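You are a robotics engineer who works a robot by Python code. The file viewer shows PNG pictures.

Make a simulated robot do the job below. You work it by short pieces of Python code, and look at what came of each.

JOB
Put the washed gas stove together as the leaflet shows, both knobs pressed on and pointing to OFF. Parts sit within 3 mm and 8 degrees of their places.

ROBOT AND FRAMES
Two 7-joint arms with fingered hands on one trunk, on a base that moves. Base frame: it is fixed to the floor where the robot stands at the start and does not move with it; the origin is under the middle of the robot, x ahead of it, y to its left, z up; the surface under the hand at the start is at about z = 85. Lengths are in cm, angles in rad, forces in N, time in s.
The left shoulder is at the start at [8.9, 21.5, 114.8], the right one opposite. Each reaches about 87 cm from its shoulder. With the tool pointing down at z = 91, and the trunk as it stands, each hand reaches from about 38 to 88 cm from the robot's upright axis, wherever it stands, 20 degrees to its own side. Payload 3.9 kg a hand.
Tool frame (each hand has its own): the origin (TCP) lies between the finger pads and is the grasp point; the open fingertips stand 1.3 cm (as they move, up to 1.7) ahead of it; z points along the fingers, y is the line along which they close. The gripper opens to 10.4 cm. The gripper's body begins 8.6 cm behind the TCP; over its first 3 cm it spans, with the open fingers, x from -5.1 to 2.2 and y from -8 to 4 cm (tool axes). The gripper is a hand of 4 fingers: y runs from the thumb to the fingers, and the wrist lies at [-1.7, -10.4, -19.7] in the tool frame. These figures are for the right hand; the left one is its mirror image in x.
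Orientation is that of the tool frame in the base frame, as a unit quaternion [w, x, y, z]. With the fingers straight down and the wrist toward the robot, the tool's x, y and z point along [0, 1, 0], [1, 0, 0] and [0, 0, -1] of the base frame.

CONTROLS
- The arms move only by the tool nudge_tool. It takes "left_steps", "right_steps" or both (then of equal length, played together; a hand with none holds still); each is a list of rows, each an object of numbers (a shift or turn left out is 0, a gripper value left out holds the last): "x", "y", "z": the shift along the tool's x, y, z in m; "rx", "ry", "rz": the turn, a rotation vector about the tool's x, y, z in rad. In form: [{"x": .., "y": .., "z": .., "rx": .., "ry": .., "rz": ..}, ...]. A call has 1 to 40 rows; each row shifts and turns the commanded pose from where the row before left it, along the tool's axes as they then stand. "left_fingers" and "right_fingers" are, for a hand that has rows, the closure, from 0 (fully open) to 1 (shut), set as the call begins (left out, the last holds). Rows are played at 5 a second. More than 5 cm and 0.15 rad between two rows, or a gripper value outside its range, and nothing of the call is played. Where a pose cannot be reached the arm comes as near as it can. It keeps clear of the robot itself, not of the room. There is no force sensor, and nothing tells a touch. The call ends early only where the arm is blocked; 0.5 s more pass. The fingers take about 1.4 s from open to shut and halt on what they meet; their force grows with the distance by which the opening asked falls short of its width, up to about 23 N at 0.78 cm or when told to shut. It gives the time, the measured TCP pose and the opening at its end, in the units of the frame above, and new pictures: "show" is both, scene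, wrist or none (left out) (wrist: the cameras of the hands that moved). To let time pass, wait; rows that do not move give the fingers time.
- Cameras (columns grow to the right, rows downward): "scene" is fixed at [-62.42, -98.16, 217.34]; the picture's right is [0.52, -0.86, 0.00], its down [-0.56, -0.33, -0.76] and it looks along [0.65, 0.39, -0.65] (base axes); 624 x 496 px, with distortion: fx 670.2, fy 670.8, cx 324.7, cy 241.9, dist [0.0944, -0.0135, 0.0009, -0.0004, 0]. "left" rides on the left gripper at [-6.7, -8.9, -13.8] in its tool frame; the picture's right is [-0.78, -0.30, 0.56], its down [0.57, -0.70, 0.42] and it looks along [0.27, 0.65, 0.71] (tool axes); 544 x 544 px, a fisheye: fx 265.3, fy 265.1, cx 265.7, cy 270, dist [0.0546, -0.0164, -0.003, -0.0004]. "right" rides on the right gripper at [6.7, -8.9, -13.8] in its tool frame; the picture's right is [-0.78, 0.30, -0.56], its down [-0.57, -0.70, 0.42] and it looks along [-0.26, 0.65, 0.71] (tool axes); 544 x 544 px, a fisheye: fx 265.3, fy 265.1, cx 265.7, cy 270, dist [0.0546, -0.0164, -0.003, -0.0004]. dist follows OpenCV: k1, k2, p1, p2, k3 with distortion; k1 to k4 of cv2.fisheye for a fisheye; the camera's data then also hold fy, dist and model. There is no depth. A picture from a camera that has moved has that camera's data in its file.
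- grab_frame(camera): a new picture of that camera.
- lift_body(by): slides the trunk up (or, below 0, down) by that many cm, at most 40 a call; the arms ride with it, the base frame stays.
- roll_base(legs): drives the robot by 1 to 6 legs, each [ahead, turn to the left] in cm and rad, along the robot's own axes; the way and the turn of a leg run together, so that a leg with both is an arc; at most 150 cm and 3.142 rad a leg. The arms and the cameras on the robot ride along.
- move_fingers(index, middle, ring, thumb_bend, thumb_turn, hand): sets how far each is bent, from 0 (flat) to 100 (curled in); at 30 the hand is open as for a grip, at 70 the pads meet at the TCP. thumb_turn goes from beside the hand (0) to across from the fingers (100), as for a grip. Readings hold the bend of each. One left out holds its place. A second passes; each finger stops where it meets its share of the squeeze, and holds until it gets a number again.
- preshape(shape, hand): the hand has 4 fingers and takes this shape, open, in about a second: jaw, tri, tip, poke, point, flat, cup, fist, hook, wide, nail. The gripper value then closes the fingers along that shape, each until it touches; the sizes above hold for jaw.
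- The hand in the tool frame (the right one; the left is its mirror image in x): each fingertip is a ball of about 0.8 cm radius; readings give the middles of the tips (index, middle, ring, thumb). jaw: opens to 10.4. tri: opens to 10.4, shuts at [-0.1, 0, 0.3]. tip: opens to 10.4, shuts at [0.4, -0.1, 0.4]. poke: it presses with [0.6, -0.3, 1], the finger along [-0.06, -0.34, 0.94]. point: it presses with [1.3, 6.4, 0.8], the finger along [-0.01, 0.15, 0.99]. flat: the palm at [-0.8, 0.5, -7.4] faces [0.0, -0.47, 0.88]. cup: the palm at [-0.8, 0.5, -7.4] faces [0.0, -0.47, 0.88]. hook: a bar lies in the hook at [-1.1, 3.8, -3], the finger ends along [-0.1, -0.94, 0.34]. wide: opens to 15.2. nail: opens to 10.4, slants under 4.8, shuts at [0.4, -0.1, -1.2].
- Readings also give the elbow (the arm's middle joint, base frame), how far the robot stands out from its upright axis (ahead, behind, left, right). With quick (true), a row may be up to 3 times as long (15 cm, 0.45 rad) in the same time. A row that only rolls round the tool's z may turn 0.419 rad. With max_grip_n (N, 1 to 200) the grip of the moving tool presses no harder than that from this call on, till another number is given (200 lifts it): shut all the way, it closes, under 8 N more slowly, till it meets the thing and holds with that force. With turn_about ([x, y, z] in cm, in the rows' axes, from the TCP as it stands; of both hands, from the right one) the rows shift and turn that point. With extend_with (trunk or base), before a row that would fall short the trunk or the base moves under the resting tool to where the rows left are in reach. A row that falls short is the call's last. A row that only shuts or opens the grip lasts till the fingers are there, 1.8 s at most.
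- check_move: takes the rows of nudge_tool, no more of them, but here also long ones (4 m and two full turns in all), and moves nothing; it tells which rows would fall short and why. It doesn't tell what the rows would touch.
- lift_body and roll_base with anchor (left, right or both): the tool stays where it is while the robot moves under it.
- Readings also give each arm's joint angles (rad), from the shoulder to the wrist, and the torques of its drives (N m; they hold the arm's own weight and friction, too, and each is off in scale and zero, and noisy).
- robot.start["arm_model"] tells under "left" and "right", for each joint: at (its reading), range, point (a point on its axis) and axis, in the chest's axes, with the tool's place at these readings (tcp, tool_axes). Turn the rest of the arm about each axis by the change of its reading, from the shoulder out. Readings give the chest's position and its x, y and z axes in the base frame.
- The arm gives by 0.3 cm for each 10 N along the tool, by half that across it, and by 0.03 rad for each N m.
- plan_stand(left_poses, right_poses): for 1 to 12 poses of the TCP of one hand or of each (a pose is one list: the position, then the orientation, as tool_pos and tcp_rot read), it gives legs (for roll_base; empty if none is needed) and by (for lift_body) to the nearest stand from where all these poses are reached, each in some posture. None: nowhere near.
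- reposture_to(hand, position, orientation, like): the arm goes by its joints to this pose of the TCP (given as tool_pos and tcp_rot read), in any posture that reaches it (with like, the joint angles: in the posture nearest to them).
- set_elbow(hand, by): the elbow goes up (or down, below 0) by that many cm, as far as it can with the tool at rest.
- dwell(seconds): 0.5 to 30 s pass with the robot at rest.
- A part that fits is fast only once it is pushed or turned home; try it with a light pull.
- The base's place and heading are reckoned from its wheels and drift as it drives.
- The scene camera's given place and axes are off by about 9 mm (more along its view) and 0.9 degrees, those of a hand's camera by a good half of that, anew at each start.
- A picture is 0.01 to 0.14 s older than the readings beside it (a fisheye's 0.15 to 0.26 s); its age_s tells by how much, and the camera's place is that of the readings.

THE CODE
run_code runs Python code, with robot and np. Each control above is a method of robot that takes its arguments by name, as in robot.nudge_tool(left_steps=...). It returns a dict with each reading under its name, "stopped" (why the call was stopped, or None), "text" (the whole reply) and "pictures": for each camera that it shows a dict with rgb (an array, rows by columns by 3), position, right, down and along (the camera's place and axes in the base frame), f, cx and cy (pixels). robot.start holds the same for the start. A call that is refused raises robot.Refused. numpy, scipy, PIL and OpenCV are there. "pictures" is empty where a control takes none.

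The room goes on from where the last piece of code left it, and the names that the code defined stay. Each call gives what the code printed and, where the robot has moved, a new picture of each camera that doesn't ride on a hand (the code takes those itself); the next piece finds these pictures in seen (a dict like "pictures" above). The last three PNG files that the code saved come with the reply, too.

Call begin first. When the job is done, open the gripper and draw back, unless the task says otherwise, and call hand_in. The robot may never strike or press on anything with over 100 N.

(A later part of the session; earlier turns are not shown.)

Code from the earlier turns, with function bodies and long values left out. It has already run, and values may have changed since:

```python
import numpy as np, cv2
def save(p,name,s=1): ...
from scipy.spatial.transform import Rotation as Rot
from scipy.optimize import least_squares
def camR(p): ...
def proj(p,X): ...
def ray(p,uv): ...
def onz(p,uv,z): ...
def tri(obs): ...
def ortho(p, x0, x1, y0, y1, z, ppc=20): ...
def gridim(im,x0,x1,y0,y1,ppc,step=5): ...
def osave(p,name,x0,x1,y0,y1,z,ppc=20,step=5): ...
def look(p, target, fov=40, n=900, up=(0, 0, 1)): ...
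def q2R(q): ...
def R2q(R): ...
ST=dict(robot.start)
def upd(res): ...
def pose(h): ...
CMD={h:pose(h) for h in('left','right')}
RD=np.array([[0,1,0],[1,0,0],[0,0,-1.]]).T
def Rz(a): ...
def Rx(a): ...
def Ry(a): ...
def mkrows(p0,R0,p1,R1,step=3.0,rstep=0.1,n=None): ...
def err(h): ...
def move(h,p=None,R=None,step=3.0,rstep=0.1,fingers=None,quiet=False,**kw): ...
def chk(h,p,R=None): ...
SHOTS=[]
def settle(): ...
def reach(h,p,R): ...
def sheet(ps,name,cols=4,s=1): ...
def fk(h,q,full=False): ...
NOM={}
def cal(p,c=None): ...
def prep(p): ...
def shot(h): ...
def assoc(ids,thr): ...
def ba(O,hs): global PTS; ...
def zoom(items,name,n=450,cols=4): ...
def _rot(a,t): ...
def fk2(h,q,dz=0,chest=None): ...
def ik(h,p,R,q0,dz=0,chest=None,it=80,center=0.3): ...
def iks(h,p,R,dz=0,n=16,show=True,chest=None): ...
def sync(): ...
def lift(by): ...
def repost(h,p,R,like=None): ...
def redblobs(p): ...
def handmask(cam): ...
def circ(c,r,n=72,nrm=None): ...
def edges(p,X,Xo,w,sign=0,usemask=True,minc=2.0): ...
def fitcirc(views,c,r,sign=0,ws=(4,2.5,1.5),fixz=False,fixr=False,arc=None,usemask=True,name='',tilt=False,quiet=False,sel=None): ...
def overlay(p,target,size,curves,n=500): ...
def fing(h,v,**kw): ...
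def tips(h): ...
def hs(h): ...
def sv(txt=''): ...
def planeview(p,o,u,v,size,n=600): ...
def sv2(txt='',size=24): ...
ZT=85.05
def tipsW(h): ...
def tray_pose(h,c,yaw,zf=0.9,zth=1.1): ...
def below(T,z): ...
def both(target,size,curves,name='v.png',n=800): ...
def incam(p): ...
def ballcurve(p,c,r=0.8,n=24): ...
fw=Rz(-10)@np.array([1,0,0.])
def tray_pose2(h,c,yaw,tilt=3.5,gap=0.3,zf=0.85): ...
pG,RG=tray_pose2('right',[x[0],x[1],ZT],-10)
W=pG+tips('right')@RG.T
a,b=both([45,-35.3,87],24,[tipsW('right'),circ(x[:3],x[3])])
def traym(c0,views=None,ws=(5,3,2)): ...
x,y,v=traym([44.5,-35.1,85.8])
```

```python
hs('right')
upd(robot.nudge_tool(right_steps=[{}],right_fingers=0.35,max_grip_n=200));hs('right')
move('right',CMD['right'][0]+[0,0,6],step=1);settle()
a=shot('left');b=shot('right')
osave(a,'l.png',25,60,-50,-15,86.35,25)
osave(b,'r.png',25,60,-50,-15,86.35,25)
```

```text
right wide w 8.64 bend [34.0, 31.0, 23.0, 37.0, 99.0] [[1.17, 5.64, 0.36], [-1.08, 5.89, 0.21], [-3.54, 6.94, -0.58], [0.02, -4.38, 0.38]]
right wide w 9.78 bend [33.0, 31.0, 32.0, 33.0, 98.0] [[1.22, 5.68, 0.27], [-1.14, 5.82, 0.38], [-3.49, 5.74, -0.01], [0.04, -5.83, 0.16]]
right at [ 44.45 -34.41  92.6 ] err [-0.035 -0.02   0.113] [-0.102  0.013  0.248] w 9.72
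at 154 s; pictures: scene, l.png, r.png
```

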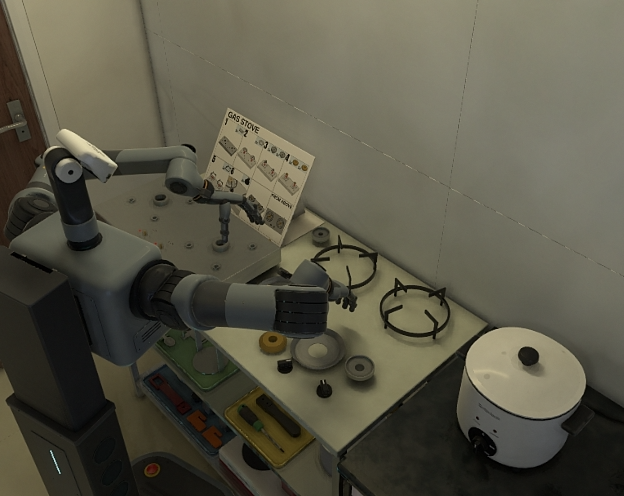

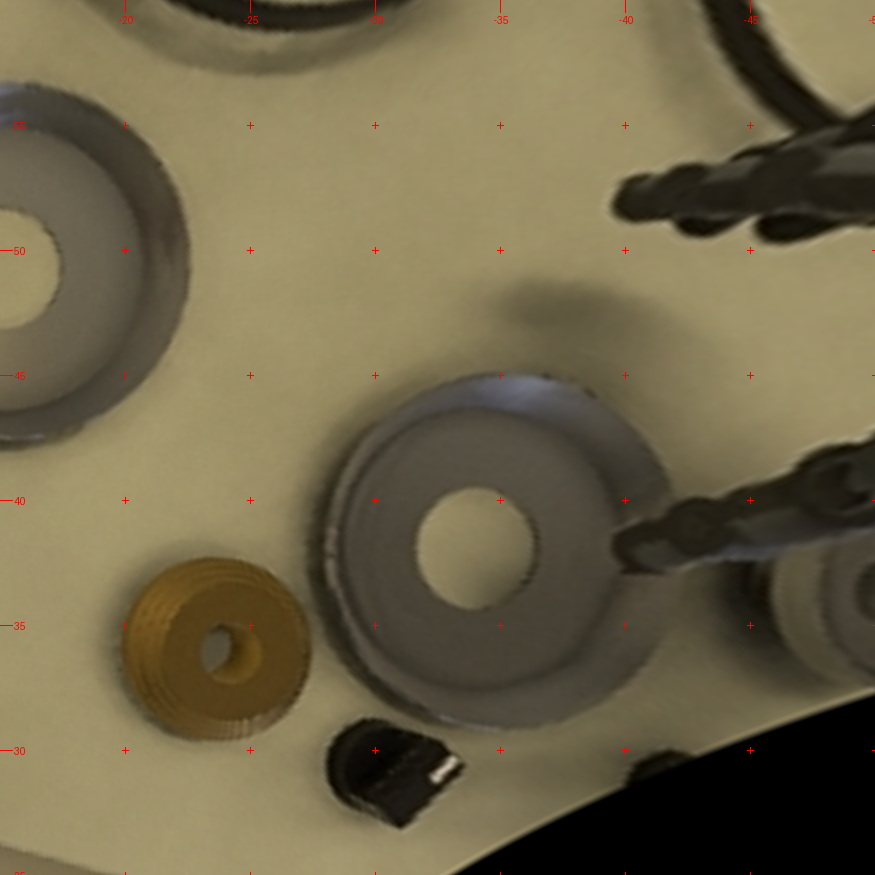

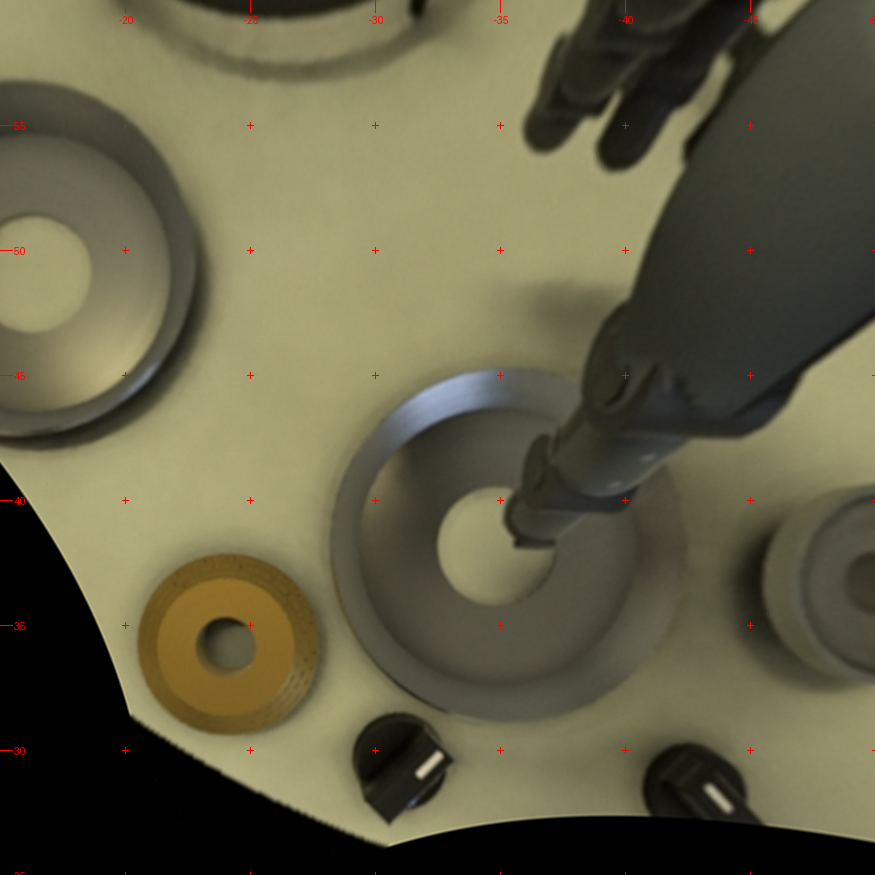

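```python
move('right',[52,-24,103],RD)
ims=[]
def sv3(txt='',size=18):
    settle();a=shot('left');tp,tR=pose('right');T=tips('right')
    im=planeview(a,tp+tR@[0.5,0,-4],-tR[:,1],tR[:,2],size,600)
    for t in T[[0,3]]:
        c=(int(300-t[1]*600/size),int(300+(t[2]+4)*600/size)); cv2.circle(im,c,int(0.8*600/size),(255,0,0),1)
    cv2.putText(im,txt,(10,30),0,0.8,(255,0,0),2);ims.append(im);hs('right')
for s in('jaw','tri','tip','nail'):
    upd(robot.preshape(shape=s,hand='right'));fing('right',0.7);sv3(s+' .7');fing('right',0.98);sv3(s)
sheet(ims,'l.png',4,0.8)
```

```text
right at [ 52.02 -24.16 103.14] err [ 0.02 -0.16  0.14] [0.    0.324 0.   ] w 9.72
right jaw w 3.14 bend [58.0, 59.0, 58.0, 57.0, 100.0] [[0.88, 2.41, 0.4], [-1.09, 2.34, 0.42], [-3.2, 2.41, -0.02], [0.06, -2.44, 0.26]]
right jaw w 0.23 bend [70.0, 70.0, 69.0, 69.0, 100.0] [[0.8, 0.78, 0.33], [-1.19, 0.81, 0.43], [-2.98, 0.95, 0.1], [-0.03, -1.02, 0.32]]
right tri w 3.2 bend [58.0, 58.0, 95.0, 57.0, 100.0] [[0.84, 2.4, 0.41], [-1.03, 2.3, 0.3], [-2.96, -0.68, -5.39], [0.02, -2.42, 0.32]]
right tri w 0.14 bend [69.0, 70.0, 95.0, 70.0, 100.0] [[0.82, 0.86, 0.33], [-1.11, 0.76, 0.41], [-3.02, -0.76, -5.39], [-0.04, -1.03, 0.27]]
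right tip w 2.89 bend [59.0, 93.0, 95.0, 59.0, 100.0] [[0.91, 2.28, 0.39], [-1.05, -0.29, -4.6], [-3.02, -0.76, -5.39], [-0.01, -2.41, 0.33]]
right tip w 0.2 bend [70.0, 93.0, 95.0, 69.0, 100.0] [[0.66, 0.79, 0.41], [-1.05, -0.29, -4.6], [-3.02, -0.76, -5.39], [0.07, -1.02, 0.25]]
right nail w 3.08 bend [70.0, 93.0, 95.0, 50.0, 100.0] [[0.88, 2.31, -1.19], [-1.07, -0.5, -4.57], [-3.02, -0.76, -5.39], [0.07, -2.41, -1.32]]
right nail w 0.22 bend [75.0, 93.0, 95.0, 52.0, 100.0] [[0.84, 0.83, -1.26], [-1.09, -0.42, -4.65], [-3.0, -0.77, -5.32], [0.03, -1.05, -1.26]]
at 180 s; pictures: scene, l.png
```

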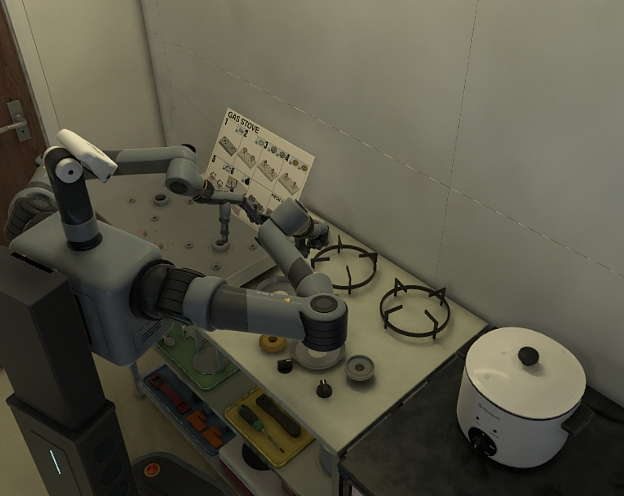

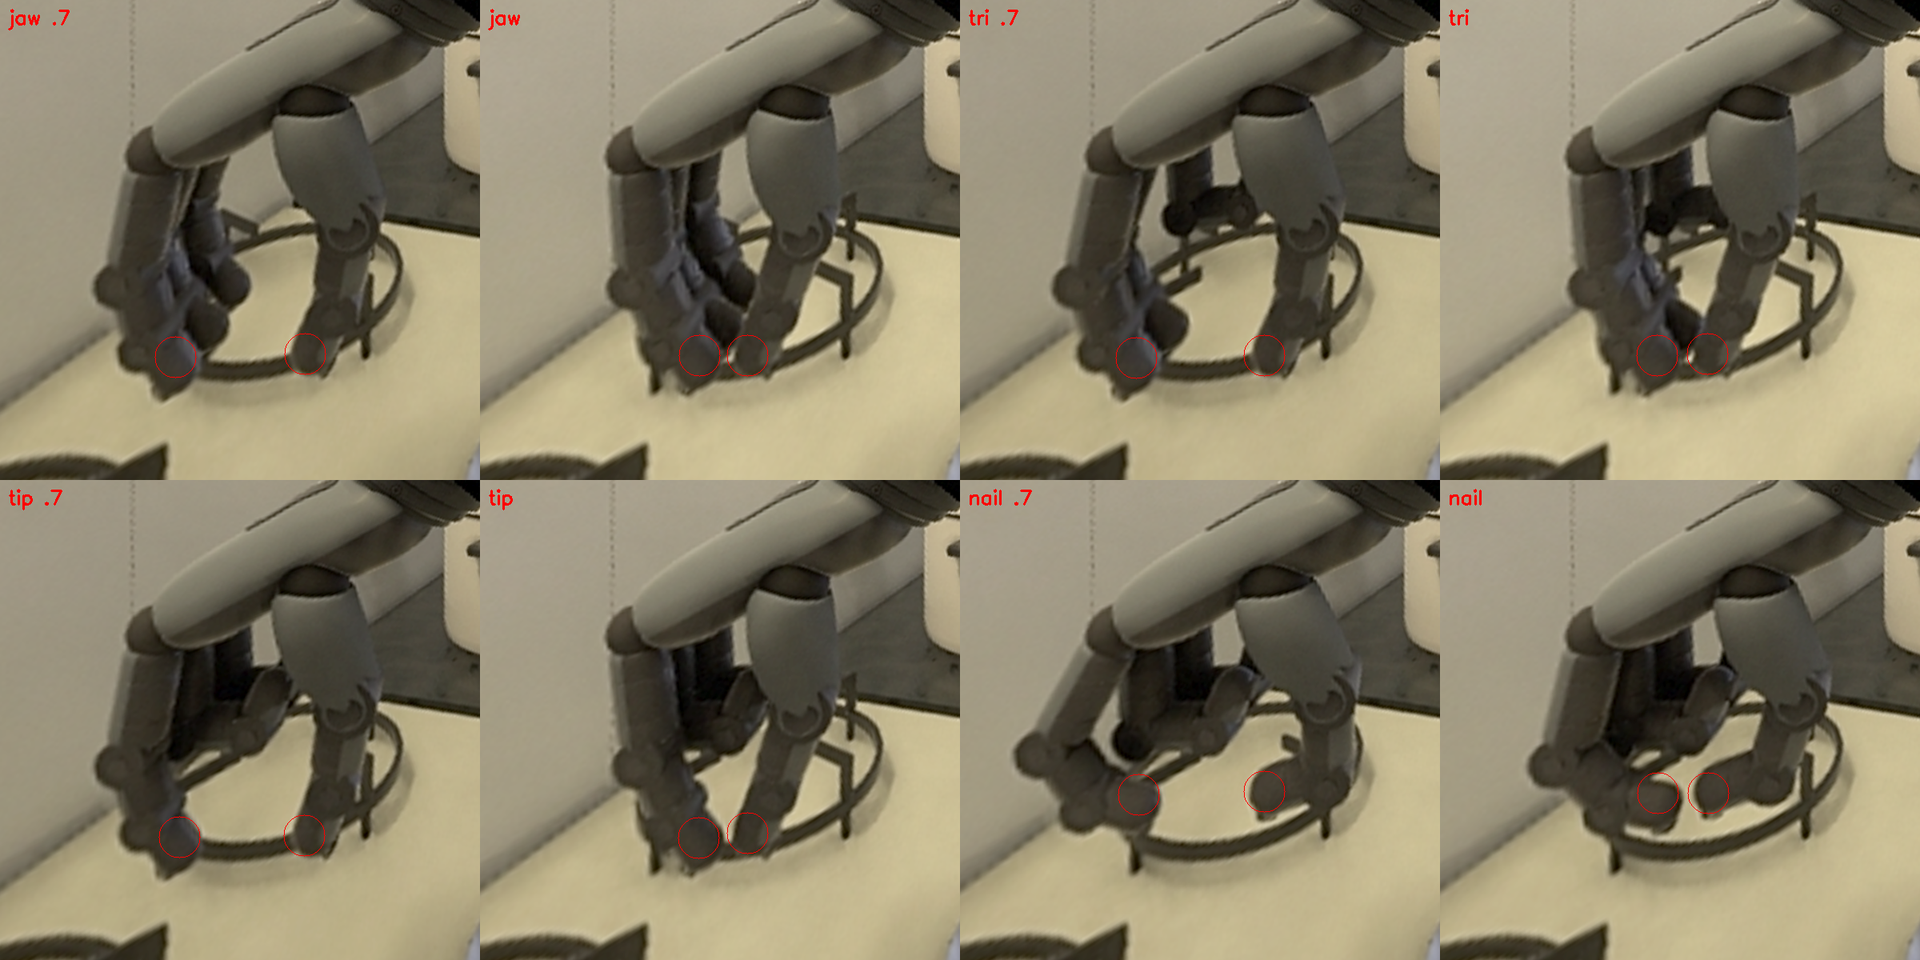

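```python
upd(robot.preshape(shape='tri',hand='right'));fing('right',0.8);hs('right')
a=shot('left');b=shot('right')
x=fitcirc([a,b,len(SHOTS)-11,len(SHOTS)-12],[38.2,-35.1,86.35],7.14,fixr=True,fixz=True,usemask=True,ws=(4,3,2),name='rim')
T2=x[:2].copy()
def pathcheck(h,poses,dz=0,q=None):
    q=np.array(ST[h+'_joint angles']) if q is None else q;p0,R0=CMD[h]
    for p,R in poses:
        p=np.array(p,float);rv=Rot.from_matrix(R0.T@R).as_rotvec();mm=9;ee=0
        for s in np.linspace(0,1,6)[1:]:
            q,e,mg,pts=ik(h,p0+(p-p0)*s,R0@Rot.from_rotvec(rv*s).as_matrix(),q,dz,it=25);mm=min(mm,mg);ee=max(ee,e)
        print(p.round(1),q.round(2),'err %.2f margin %.2f'%(ee,mm),'elbow',pts[3].round(0),'wrist',pts[5].round(0));p0,R0=p,R
    return q
for yaw in(0,-30,30,60):
  print('yaw',yaw);d=Rz(yaw)@np.array([6.6,0,0])
  pathcheck('right',[([45,-35,86.5],RD),([52,-35,88],RD@Rx(50)),([52,-30,100],RD@Rx(50)),(np.array([51.9,6.1,100])+d,Rz(yaw)@RD@Rx(50)),(np.array([51.9,6.1,94])+d,Rz(yaw)@RD@Rx(50))])
```

```text
right tri w 1.87 bend [62.0, 63.0, 95.0, 63.0, 100.0] [[0.79, 1.74, 0.34], [-1.14, 1.6, 0.41], [-3.0, -0.77, -5.32], [0.0, -1.8, 0.24]]
rim c [ 38.07 -35.34  86.35] r 7.14  n [70, 51, 58, 68] med 0.60
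yaw 0
[ 45.  -35.   86.5] [-0.17  1.68 -0.56  2.25  0.36 -0.6   1.34] err 0.00 margin 0.11 elbow [  8. -51. 123.] wrist [ 35. -37. 106.]
[ 52. -35.  88.] [ 1.02  1.14 -1.23  1.43  1.6  -1.49  0.47] err 0.00 margin 0.30 elbow [ 27. -44. 119.] wrist [ 60. -37. 109.]
[ 52. -30. 100.] [ 1.4   1.26 -1.45  1.6   1.85 -1.57  0.61] err 0.00 margin 0.44 elbow [ 28. -44. 127.] wrist [ 60. -32. 121.]
[ 58.5   6.1 100. ] [ 1.61  0.15 -1.35  0.66  1.8  -1.67  0.82] err 0.00 margin 0.34 elbow [ 37. -14. 124.] wrist [ 67.   4. 121.]
[58.5  6.1 94. ] [ 1.51  0.03 -1.3   0.51  1.66 -1.62  0.75] err 0.00 margin 0.35 elbow [ 36. -12. 120.] wrist [ 67.   4. 115.]
yaw -30
[ 45.  -35.   86.5] [-0.17  1.68 -0.56  2.25  0.36 -0.6   1.34] err 0.00 margin 0.11 elbow [  8. -51. 123.] wrist [ 35. -37. 106.]
[ 52. -35.  88.] [ 1.02  1.14 -1.23  1.43  1.6  -1.49  0.47] err 0.00 margin 0.30 elbow [ 27. -44. 119.] wrist [ 60. -37. 109.]
[ 52. -30. 100.] [ 1.4   1.26 -1.45  1.6   1.85 -1.57  0.61] err 0.00 margin 0.44 elbow [ 28. -44. 127.] wrist [ 60. -32. 121.]
[ 57.6   2.8 100. ] [ 1.53  0.55 -1.36  1.24  1.86 -1.51  1.49] err 0.00 margin 0.46 elbow [ 38. -26. 124.] wrist [ 64.  -3. 121.]
[57.6  2.8 94. ] [ 1.42  0.49 -1.35  1.19  1.75 -1.46  1.47] err 0.00 margin 0.51 elbow [ 38. -26. 121.] wrist [ 64.  -3. 115.]
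yaw 30
[ 45.  -35.   86.5] [-0.17  1.68 -0.56  2.25  0.36 -0.6   1.34] err 0.00 margin 0.11 elbow [  8. -51. 123.] wrist [ 35. -37. 106.]
[ 52. -35.  88.] [ 1.02  1.14 -1.23  1.43  1.6  -1.49  0.47] err 0.00 margin 0.30 elbow [ 27. -44. 119.] wrist [ 60. -37. 109.]
[ 52. -30. 100.] [ 1.4   1.26 -1.45  1.6   1.85 -1.57  0.61] err 0.00 margin 0.44 elbow [ 28. -44. 127.] wrist [ 60. -32. 121.]
[ 57.6   9.4 100. ] [ 1.61 -0.02 -1.25  0.58  1.6  -1.74  0.38] err 2.38 margin 0.27 elbow [ 36. -10. 123.] wrist [ 64.  11. 121.]
[57.6  9.4 94. ] [ 1.59 -0.26 -1.31  0.18  1.58 -1.65  0.19] err 2.88 margin 0.14 elbow [ 32.  -5. 120.] wrist [ 63.  11. 115.]
yaw 60
[ 45.  -35.   86.5] [-0.17  1.68 -0.56  2.25  0.36 -0.6   1.34] err 0.00 margin 0.11 elbow [  8. -51. 123.] wrist [ 35. -37. 106.]
[ 52. -35.  88.] [ 1.02  1.14 -1.23  1.43  1.6  -1.49  0.47] err 0.00 margin 0.30 elbow [ 27. -44. 119.] wrist [ 60. -37. 109.]
[ 52. -30. 100.] [ 1.4   1.26 -1.45  1.6   1.85 -1.57  0.61] err 0.00 margin 0.44 elbow [ 28. -44. 127.] wrist [ 60. -32. 121.]
[ 55.2  11.8 100. ] [ 1.69 -0.2  -1.31  0.44  1.57 -1.73 -0.1 ] err 1.39 margin 0.20 elbow [ 33.  -5. 123.] wrist [ 60.  17. 121.]
[55.2 11.8 94. ] [ 1.64 -0.4  -1.38  0.03  1.58 -1.62 -0.27] err 4.98 margin 0.00 elbow [ 29.  -1. 120.] wrist [ 60.  15. 116.]
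at 183 s; pictures: scene
```

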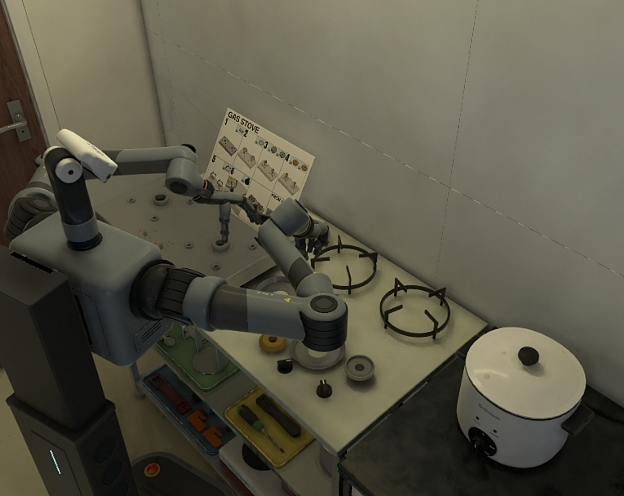

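```python
P0=np.array([T2[0]+6.7,T2[1]+0.15,86.45]);Rp=RD@Rx(4)
print(reach('right',P0,Rp)[1])
move('right',P0+[0,0,6],Rp);move('right',P0+[0,0,2],step=1);settle()
a,b=both(P0,14,[tipsW('right'),circ([*T2,86.35],7.14),np.concatenate([circ([t[0],t[1],86.3],0.8,16) for t in tipsW('right')[[0,1,3]]])])
```

```text
every row is in reach
right fingertips at the last pose, as now bent (base frame): [[46.5, -34.4, 86.1], [46.4, -36.3, 86.1], [44.5, -38.2, 92.0], [43.0, -35.2, 86.4]]
right at [ 44.72 -35.29  92.62] err [-0.054 -0.104  0.17 ] [0.008 0.215 0.243] w 1.85
right at [ 44.7  -35.27  88.48] err [-0.074 -0.084  0.03 ] [-0.078  0.296  0.084] w 1.85
at 187 s; pictures: scene, v.png
```

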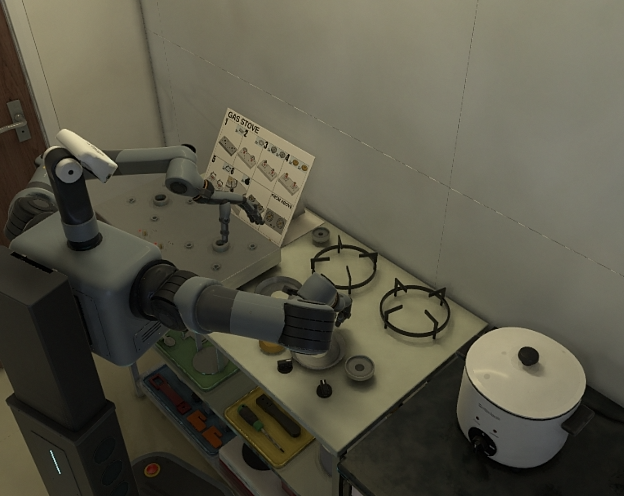

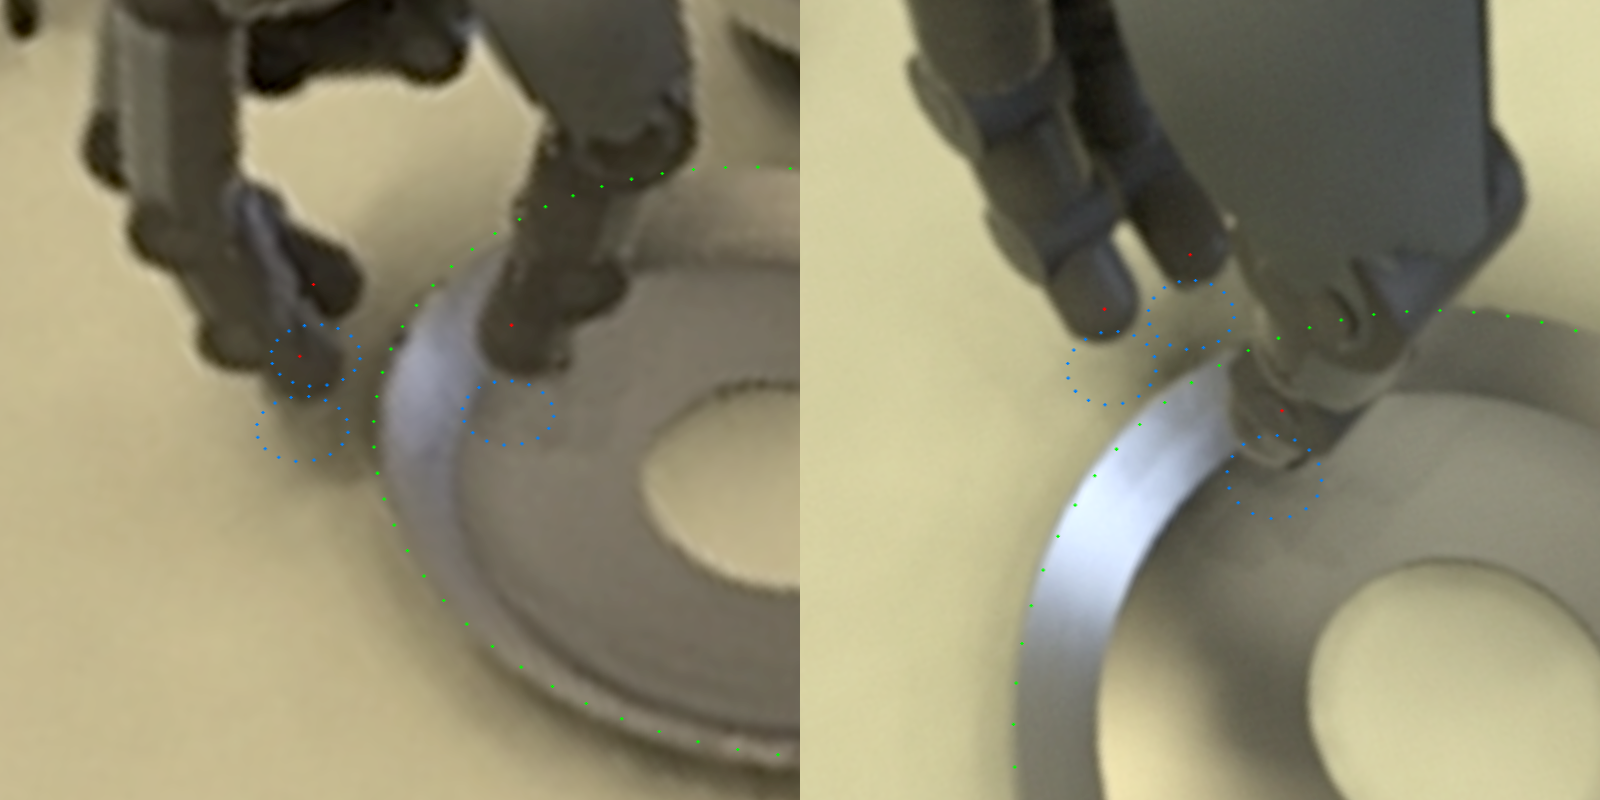

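```python
move('right',P0,step=0.5)
move('right',P0+[5.5,0,0],step=0.6);settle();print(tipsW('right'))
fing('right',1,max_grip_n=10);hs('right');settle();hs('right');print(tipsW('right'),err('right'))
x,y,v=traym([P0[0]+5.5-6.9,T2[1],85.1],ws=(8,4,2))
sheet([overlay(p,x[:3]+[3,0,0],22,[circ(x[:3],x[3],72,(x[4],x[5],1)),circ(y[:3],y[3])],800) for p in v],'v.png',2)
```

```text
right at [ 44.83 -35.19  86.51] err [ 0.056 -0.004  0.06 ] [-0.073  0.296  0.246] w 1.85
right at [ 50.22 -35.13  86.41] err [-0.054  0.056 -0.04 ] [0.008 0.215 0.243] w 1.85
[[ 51.948 -34.348  85.92 ]
 [ 51.969 -36.208  85.891]
 [ 49.875 -38.133  91.757]
 [ 48.325 -35.153  86.263]]
right tri w 0.22 bend [71.0, 71.0, 98.0, 65.0, 100.0] [[0.72, 0.32, 0.4], [-1.16, 0.32, 0.34], [-3.05, -0.68, -5.73], [-0.01, -1.37, 0.17]]
right tri w 0.13 bend [71.0, 71.0, 100.0, 65.0, 100.0] [[0.72, 0.32, 0.4], [-1.11, 0.18, 0.2], [-3.01, -0.59, -6.3], [-0.04, -1.42, 0.19]]
[[ 50.537 -34.409  85.978]
 [ 50.42  -36.239  86.187]
 [ 50.137 -38.141  92.726]
 [ 48.82  -35.176  86.315]] (array([-0.024,  0.056, -0.05 ]), array([0.008, 0.215, 0.243]))
rim c [ 42.82 -35.39  86.16] r 7.14 ('tilt', array([-1. ,  0.9])) n [67, 56] med 0.46
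hole c [ 42.89 -35.35  85.07] r 2.47  n [67, 68] med 0.32
at 193 s; pictures: scene, v.png
```

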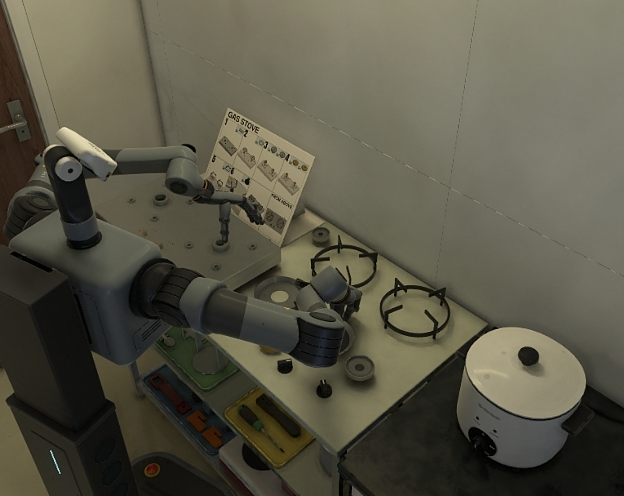

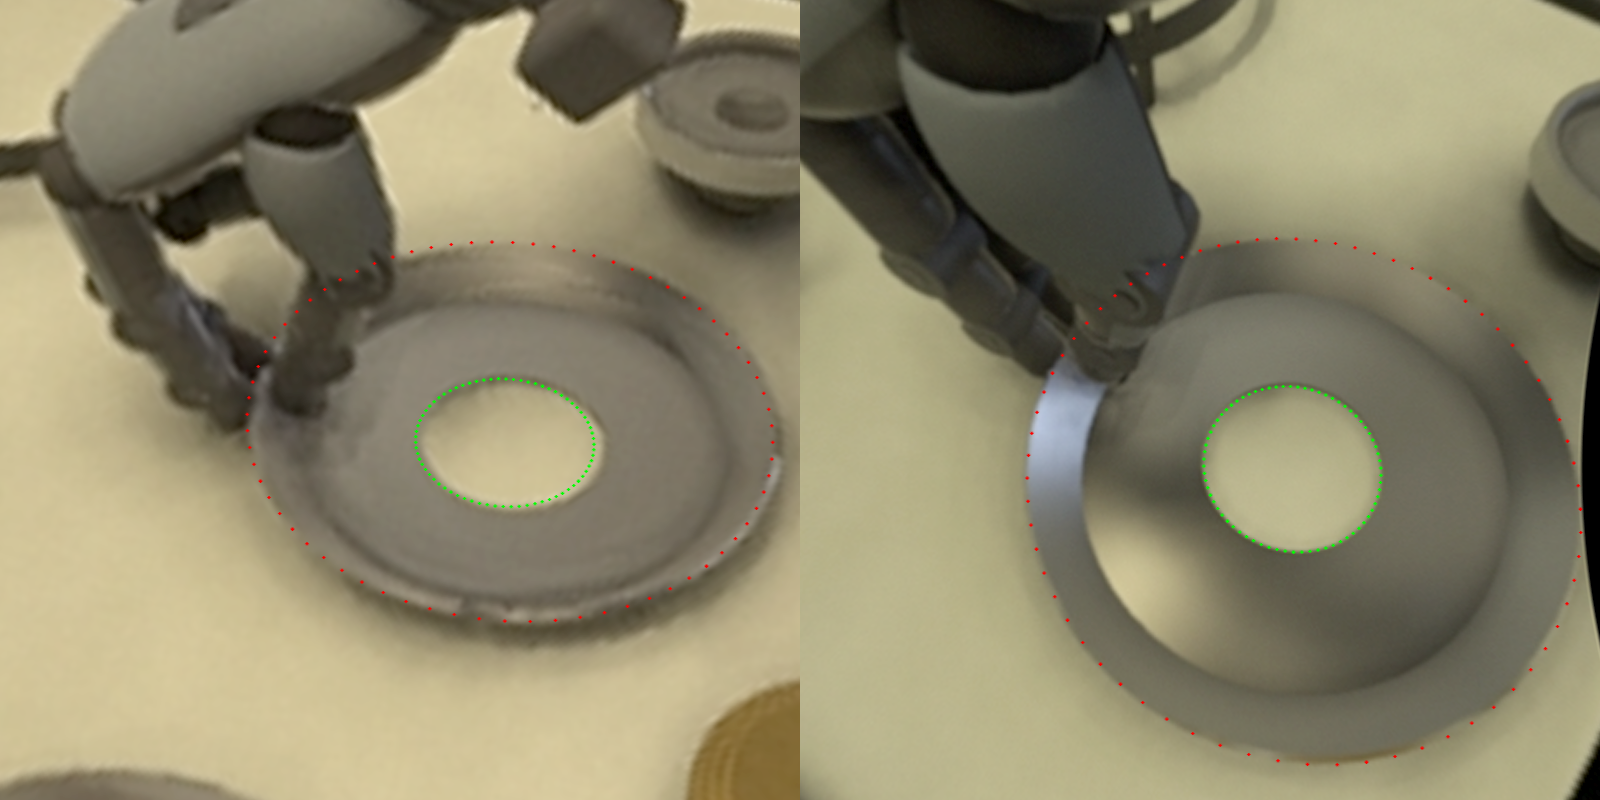

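```python
fing('right',1,max_grip_n=200);hs('right')
pc=np.array([0,-0.55,0.3]);Q0=CMD['right'][0]+CMD['right'][1]@pc
ims=[]
for pit,up in((18,0.5),(32,1.3)):
    R=RD@Rx(pit);move('right',Q0+[0,0,up]-R@pc,R,rstep=0.04);settle();hs('right');print(tipsW('right')[[0,1,3]])
    x,y,v=traym(y[:3]+[0,0,0.3],ws=(8,4,2))
    ims+=[overlay(p,x[:3]+[3,0,0],22,[circ(x[:3],x[3],72,(x[4],x[5],1)),circ(y[:3],y[3])],700) for p in v]
sheet(ims,'v.png',2)
```

```text
right tri w 0.0 bend [71.0, 71.0, 100.0, 66.0, 100.0] [[0.69, 0.32, 0.4], [-1.15, 0.24, 0.41], [-3.04, -0.49, -6.43], [-0.03, -1.25, 0.21]]
right at [ 50.28 -35.21  86.92] err [-0.04  -0.024  0.116] [-0.202  0.139  0.278] w 0.0
right tri w 0.0 bend [71.0, 72.0, 100.0, 66.0, 100.0] [[0.72, 0.21, 0.4], [-1.13, 0.06, 0.29], [-3.03, -0.5, -6.46], [-0.03, -1.25, 0.21]]
[[ 50.332 -34.491  86.472]
 [ 50.232 -36.341  86.63 ]
 [ 49.007 -35.245  87.11 ]]
rim c [ 42.68 -35.19  86.53] r 7.14 ('tilt', array([-2.6,  2.6])) n [66, 62] med 0.31
hole c [ 42.78 -35.27  85.2 ] r 2.47  n [72, 62] med 0.53
right at [ 50.36 -35.13  87.56] err [0.031 0.056 0.108] [-0.111  0.358  0.2  ] w 0.0
right tri w 0.0 bend [71.0, 72.0, 100.0, 66.0, 100.0] [[0.64, 0.31, 0.21], [-1.06, -0.01, 0.28], [-3.03, -0.5, -6.46], [-0.03, -1.25, 0.21]]
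[[ 50.509 -34.48   87.236]
 [ 50.205 -36.181  87.351]
 [ 49.19  -35.151  88.068]]
rim c [ 42.63 -35.21  86.82] r 7.14 ('tilt', array([-5.2,  6.1])) n [69, 60] med 0.31
hole c [ 42.63 -35.89  84.83] r 2.47  n [56, 60] med 0.29
at 199 s; pictures: scene, v.png
```

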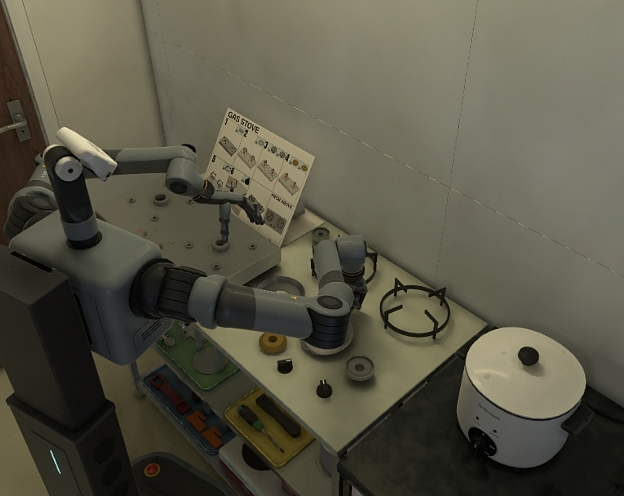

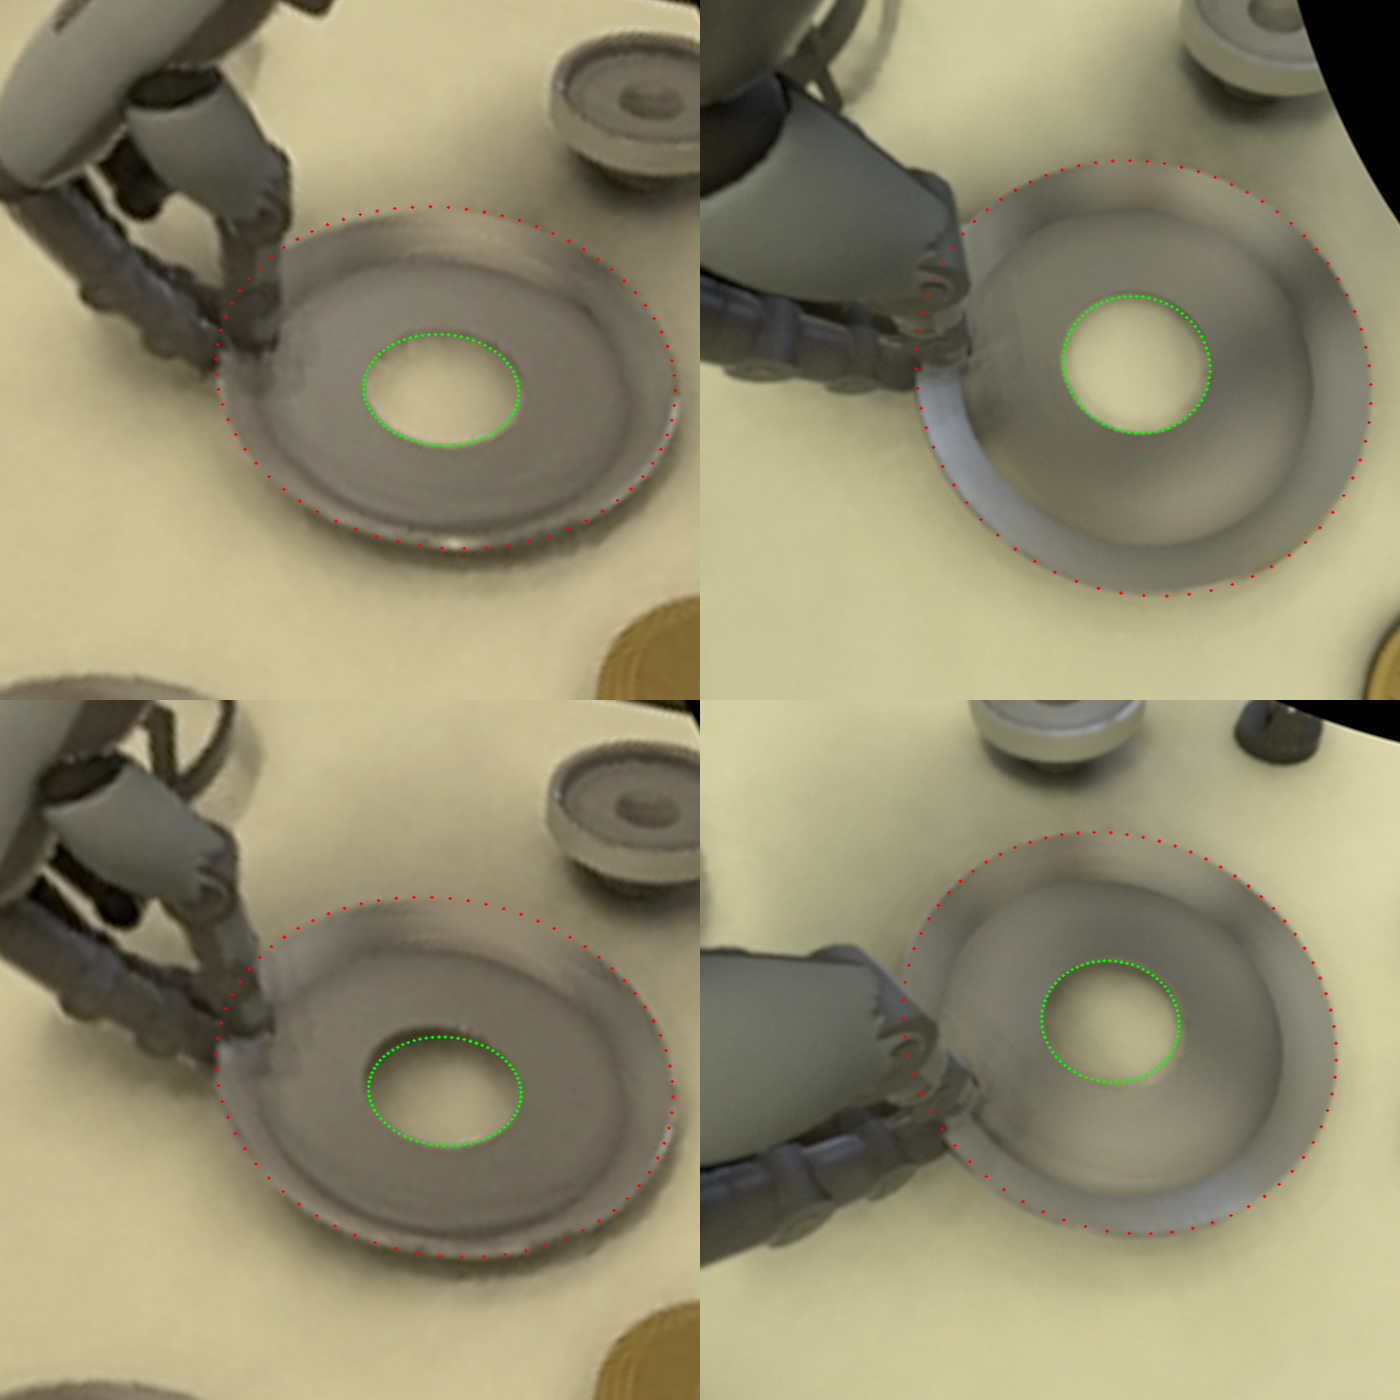

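```python
def nrm(x): 
    n=np.array([x[3],x[4],1.]);return n/np.linalg.norm(n)
def fitrev(views,x0,circles,ws=(6,3,2,1.5),usemask=False,tilt=True,fixz=False,name='',mask=None):
    # body of revolution: x=(cx,cy,cz,nx,ny); circles=(h,r,sign,arc)
    ps=[cal(SHOTS[v]) if isinstance(v,int) else v for v in views]
    x=np.array(list(x0)+[0,0],float)[:5];free=np.array([1,1,not fixz,tilt,tilt],bool)
    def C(x,c,dr=0): return circ(x[:3]+c[0]*nrm(x),c[1]+dr,72,nrm(x))
    for w in ws:
        E=[]
        for p in ps:
            for c in circles:
                X=C(x,c);e,n,ok=edges(p,X,C(x,c,0.1),w,c[2] if len(c)>2 else 0,usemask)
                if len(c)>3 and c[3]:
                    v=p['position']-x[:3];v=v-nrm(x)*(v@nrm(x));v/=np.linalg.norm(v);dd=(X-X.mean(0))@v/c[1]
                    ok&=(dd>0.1) if c[3]=='near' else (dd<-0.1)
                if mask is not None: ok&=mask(p,X)
                E.append((p,c,e,n,ok))
        def f(y):
            z=x.copy();z[free]=y
            return np.concatenate([(((proj(p,C(z,c))-e)*n).sum(1))[ok] for p,c,e,n,ok in E])
        s=least_squares(f,x[free],loss='cauchy',f_scale=0.4);x[free]=s.x
    res=f(s.x)
    print(name,'c',x[:3].round(2),'tilt',np.degrees(np.arctan(x[3:])).round(1),'n',len(res),'med %.2f'%np.median(np.abs(res)))
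    return x
def revcurves(x,circles,n=60): return [circ(x[:3]+c[0]*nrm(x),c[1],n,nrm(x)) for c in circles]
TRAY=[(0.1,2.47),(0.17,5.87),(1.3,7.14)]
def trayshow(x0,views=None,ws=(8,4,2,1.5),n=800,size=22):
    if views is None: views=[shot('left'),shot('right')]
    x=fitrev(views,x0,TRAY,ws,name='tray')
    sheet([overlay(p,x[:3],size,revcurves(x,TRAY),n) for p in views],'v.png',2); return x
xt=fitrev(v,[42.7,-35.3,85.7,-0.09,0.1],TRAY)
R=RD@Rx(46);move('right',Q0+[0,0,1.7]-R@pc,R,rstep=0.04);settle();hs('right');print(tipsW('right')[[0,1,3]])
xt=trayshow(xt)
```

```text
c [ 42.72 -35.35  85.5 ] tilt [-5.2  5.9] n 354 med 0.27
right at [ 50.27 -35.18  87.85] err [-0.032  0.006  0.148] [0.181 0.28  0.011] w 0.0
right tri w 0.0 bend [71.0, 72.0, 100.0, 66.0, 100.0] [[0.71, 0.27, 0.38], [-1.06, -0.01, 0.28], [-3.03, -0.5, -6.46], [-0.03, -1.25, 0.21]]
[[ 50.213 -34.479  87.434]
 [ 50.091 -36.249  87.7  ]
 [ 49.282 -35.223  88.646]]
tray c [ 42.84 -35.42  86.5 ] tilt [-8.4  6.2] n 229 med 0.55
at 201 s; pictures: scene, v.png
```

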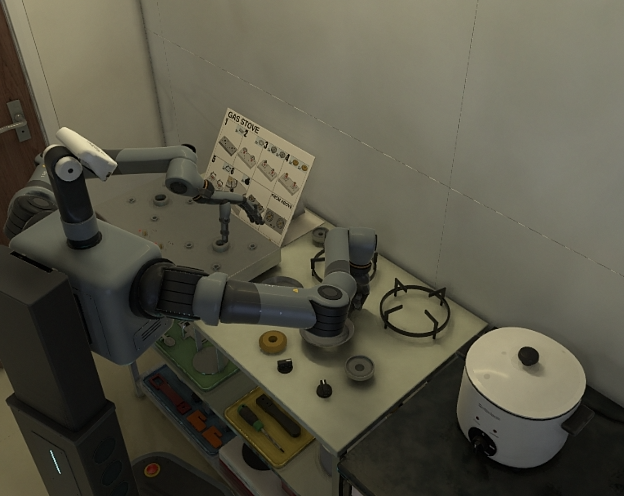

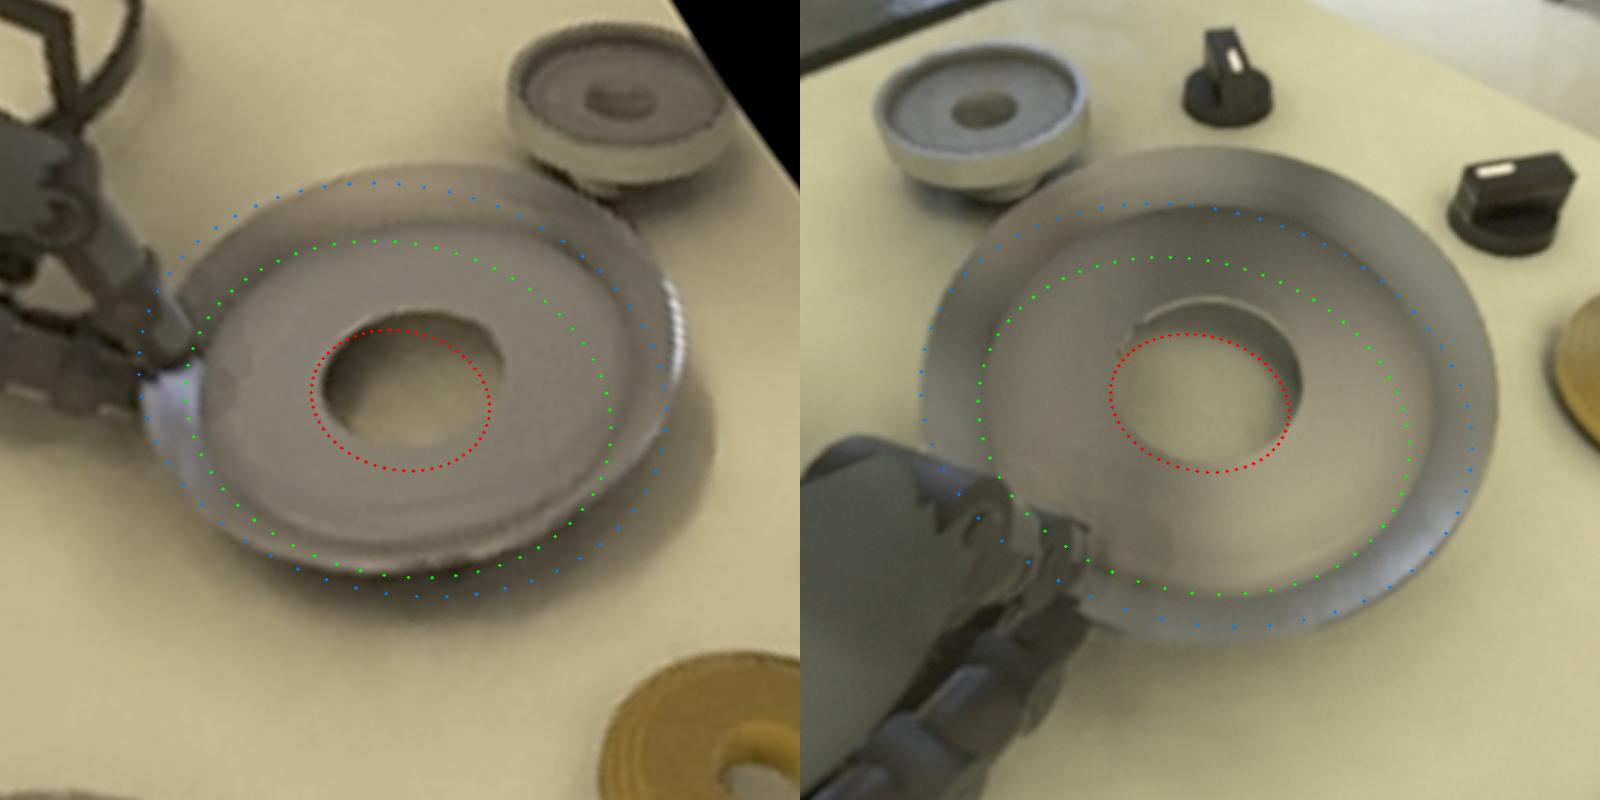

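```python
def bestpose(h,p=None):
    # average of commanded pose and readings (both noisy ~1mm)
    pr,Rr=pose(h)
    L=[pr];
    if p is not None:
        pm,Rm=NOM[h];L.append(p['p0']-(p['R0']@Rm.T)@pm)
    return np.mean(L,0),Rr
def tohand(h,x):
    p,R=CMD[h];return R.T@(x[:3]-p),R.T@nrm(x)
def fromhand(h,ih,P=None):
    p,R=CMD[h] if P is None else P;n=R@ih[1];return np.r_[p+R@ih[0],n[0]/n[2],n[1]/n[2]]
xt=trayshow([42.6,-35.6,87.5,0.12,0.1]);IH=tohand('right',xt);print(IH)
```

```text
tray c [ 42.55 -35.29  87.4 ] tilt [6.4 5.6] n 368 med 0.36
(array([-0.099, -5.173,  5.787]), array([ 0.098, -0.635, -0.766]))
at 201 s; pictures: v.png
```

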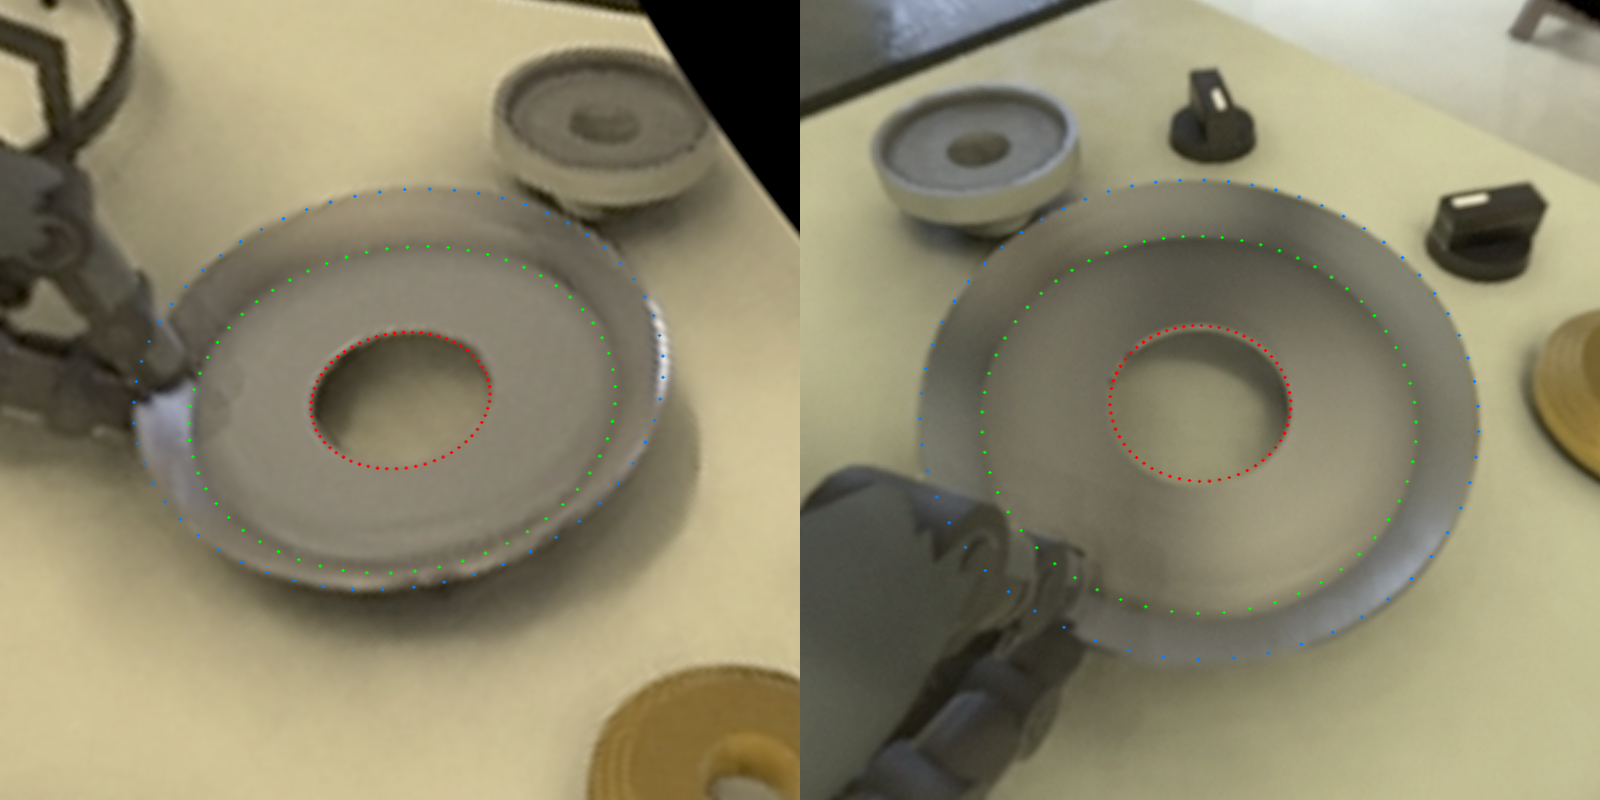

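```python
move('left',[52,32,106],Rz(-15)@Rx(-22)@RD)
upd(robot.dwell(seconds=4))
xt=trayshow(fromhand('right',IH),[shot('right')],ws=(4,2,1.5));print(tohand('right',xt));hs('right')
```

```text
left at [ 51.69  26.26 105.84] err [-0.31 -5.74 -0.16] [-0.557  0.359  0.71 ] w 10.37
tray c [ 42.72 -35.09  87.35] tilt [7.  4.4] n 187 med 0.26
(array([ 0.094, -5.013,  5.698]), array([ 0.075, -0.628, -0.775]))
right tri w 0.0 bend [71.0, 72.0, 100.0, 66.0, 100.0] [[0.71, 0.27, 0.38], [-1.08, 0.01, 0.37], [-3.03, -0.5, -6.46], [-0.03, -1.25, 0.21]]
at 208 s; pictures: scene, v.png
```

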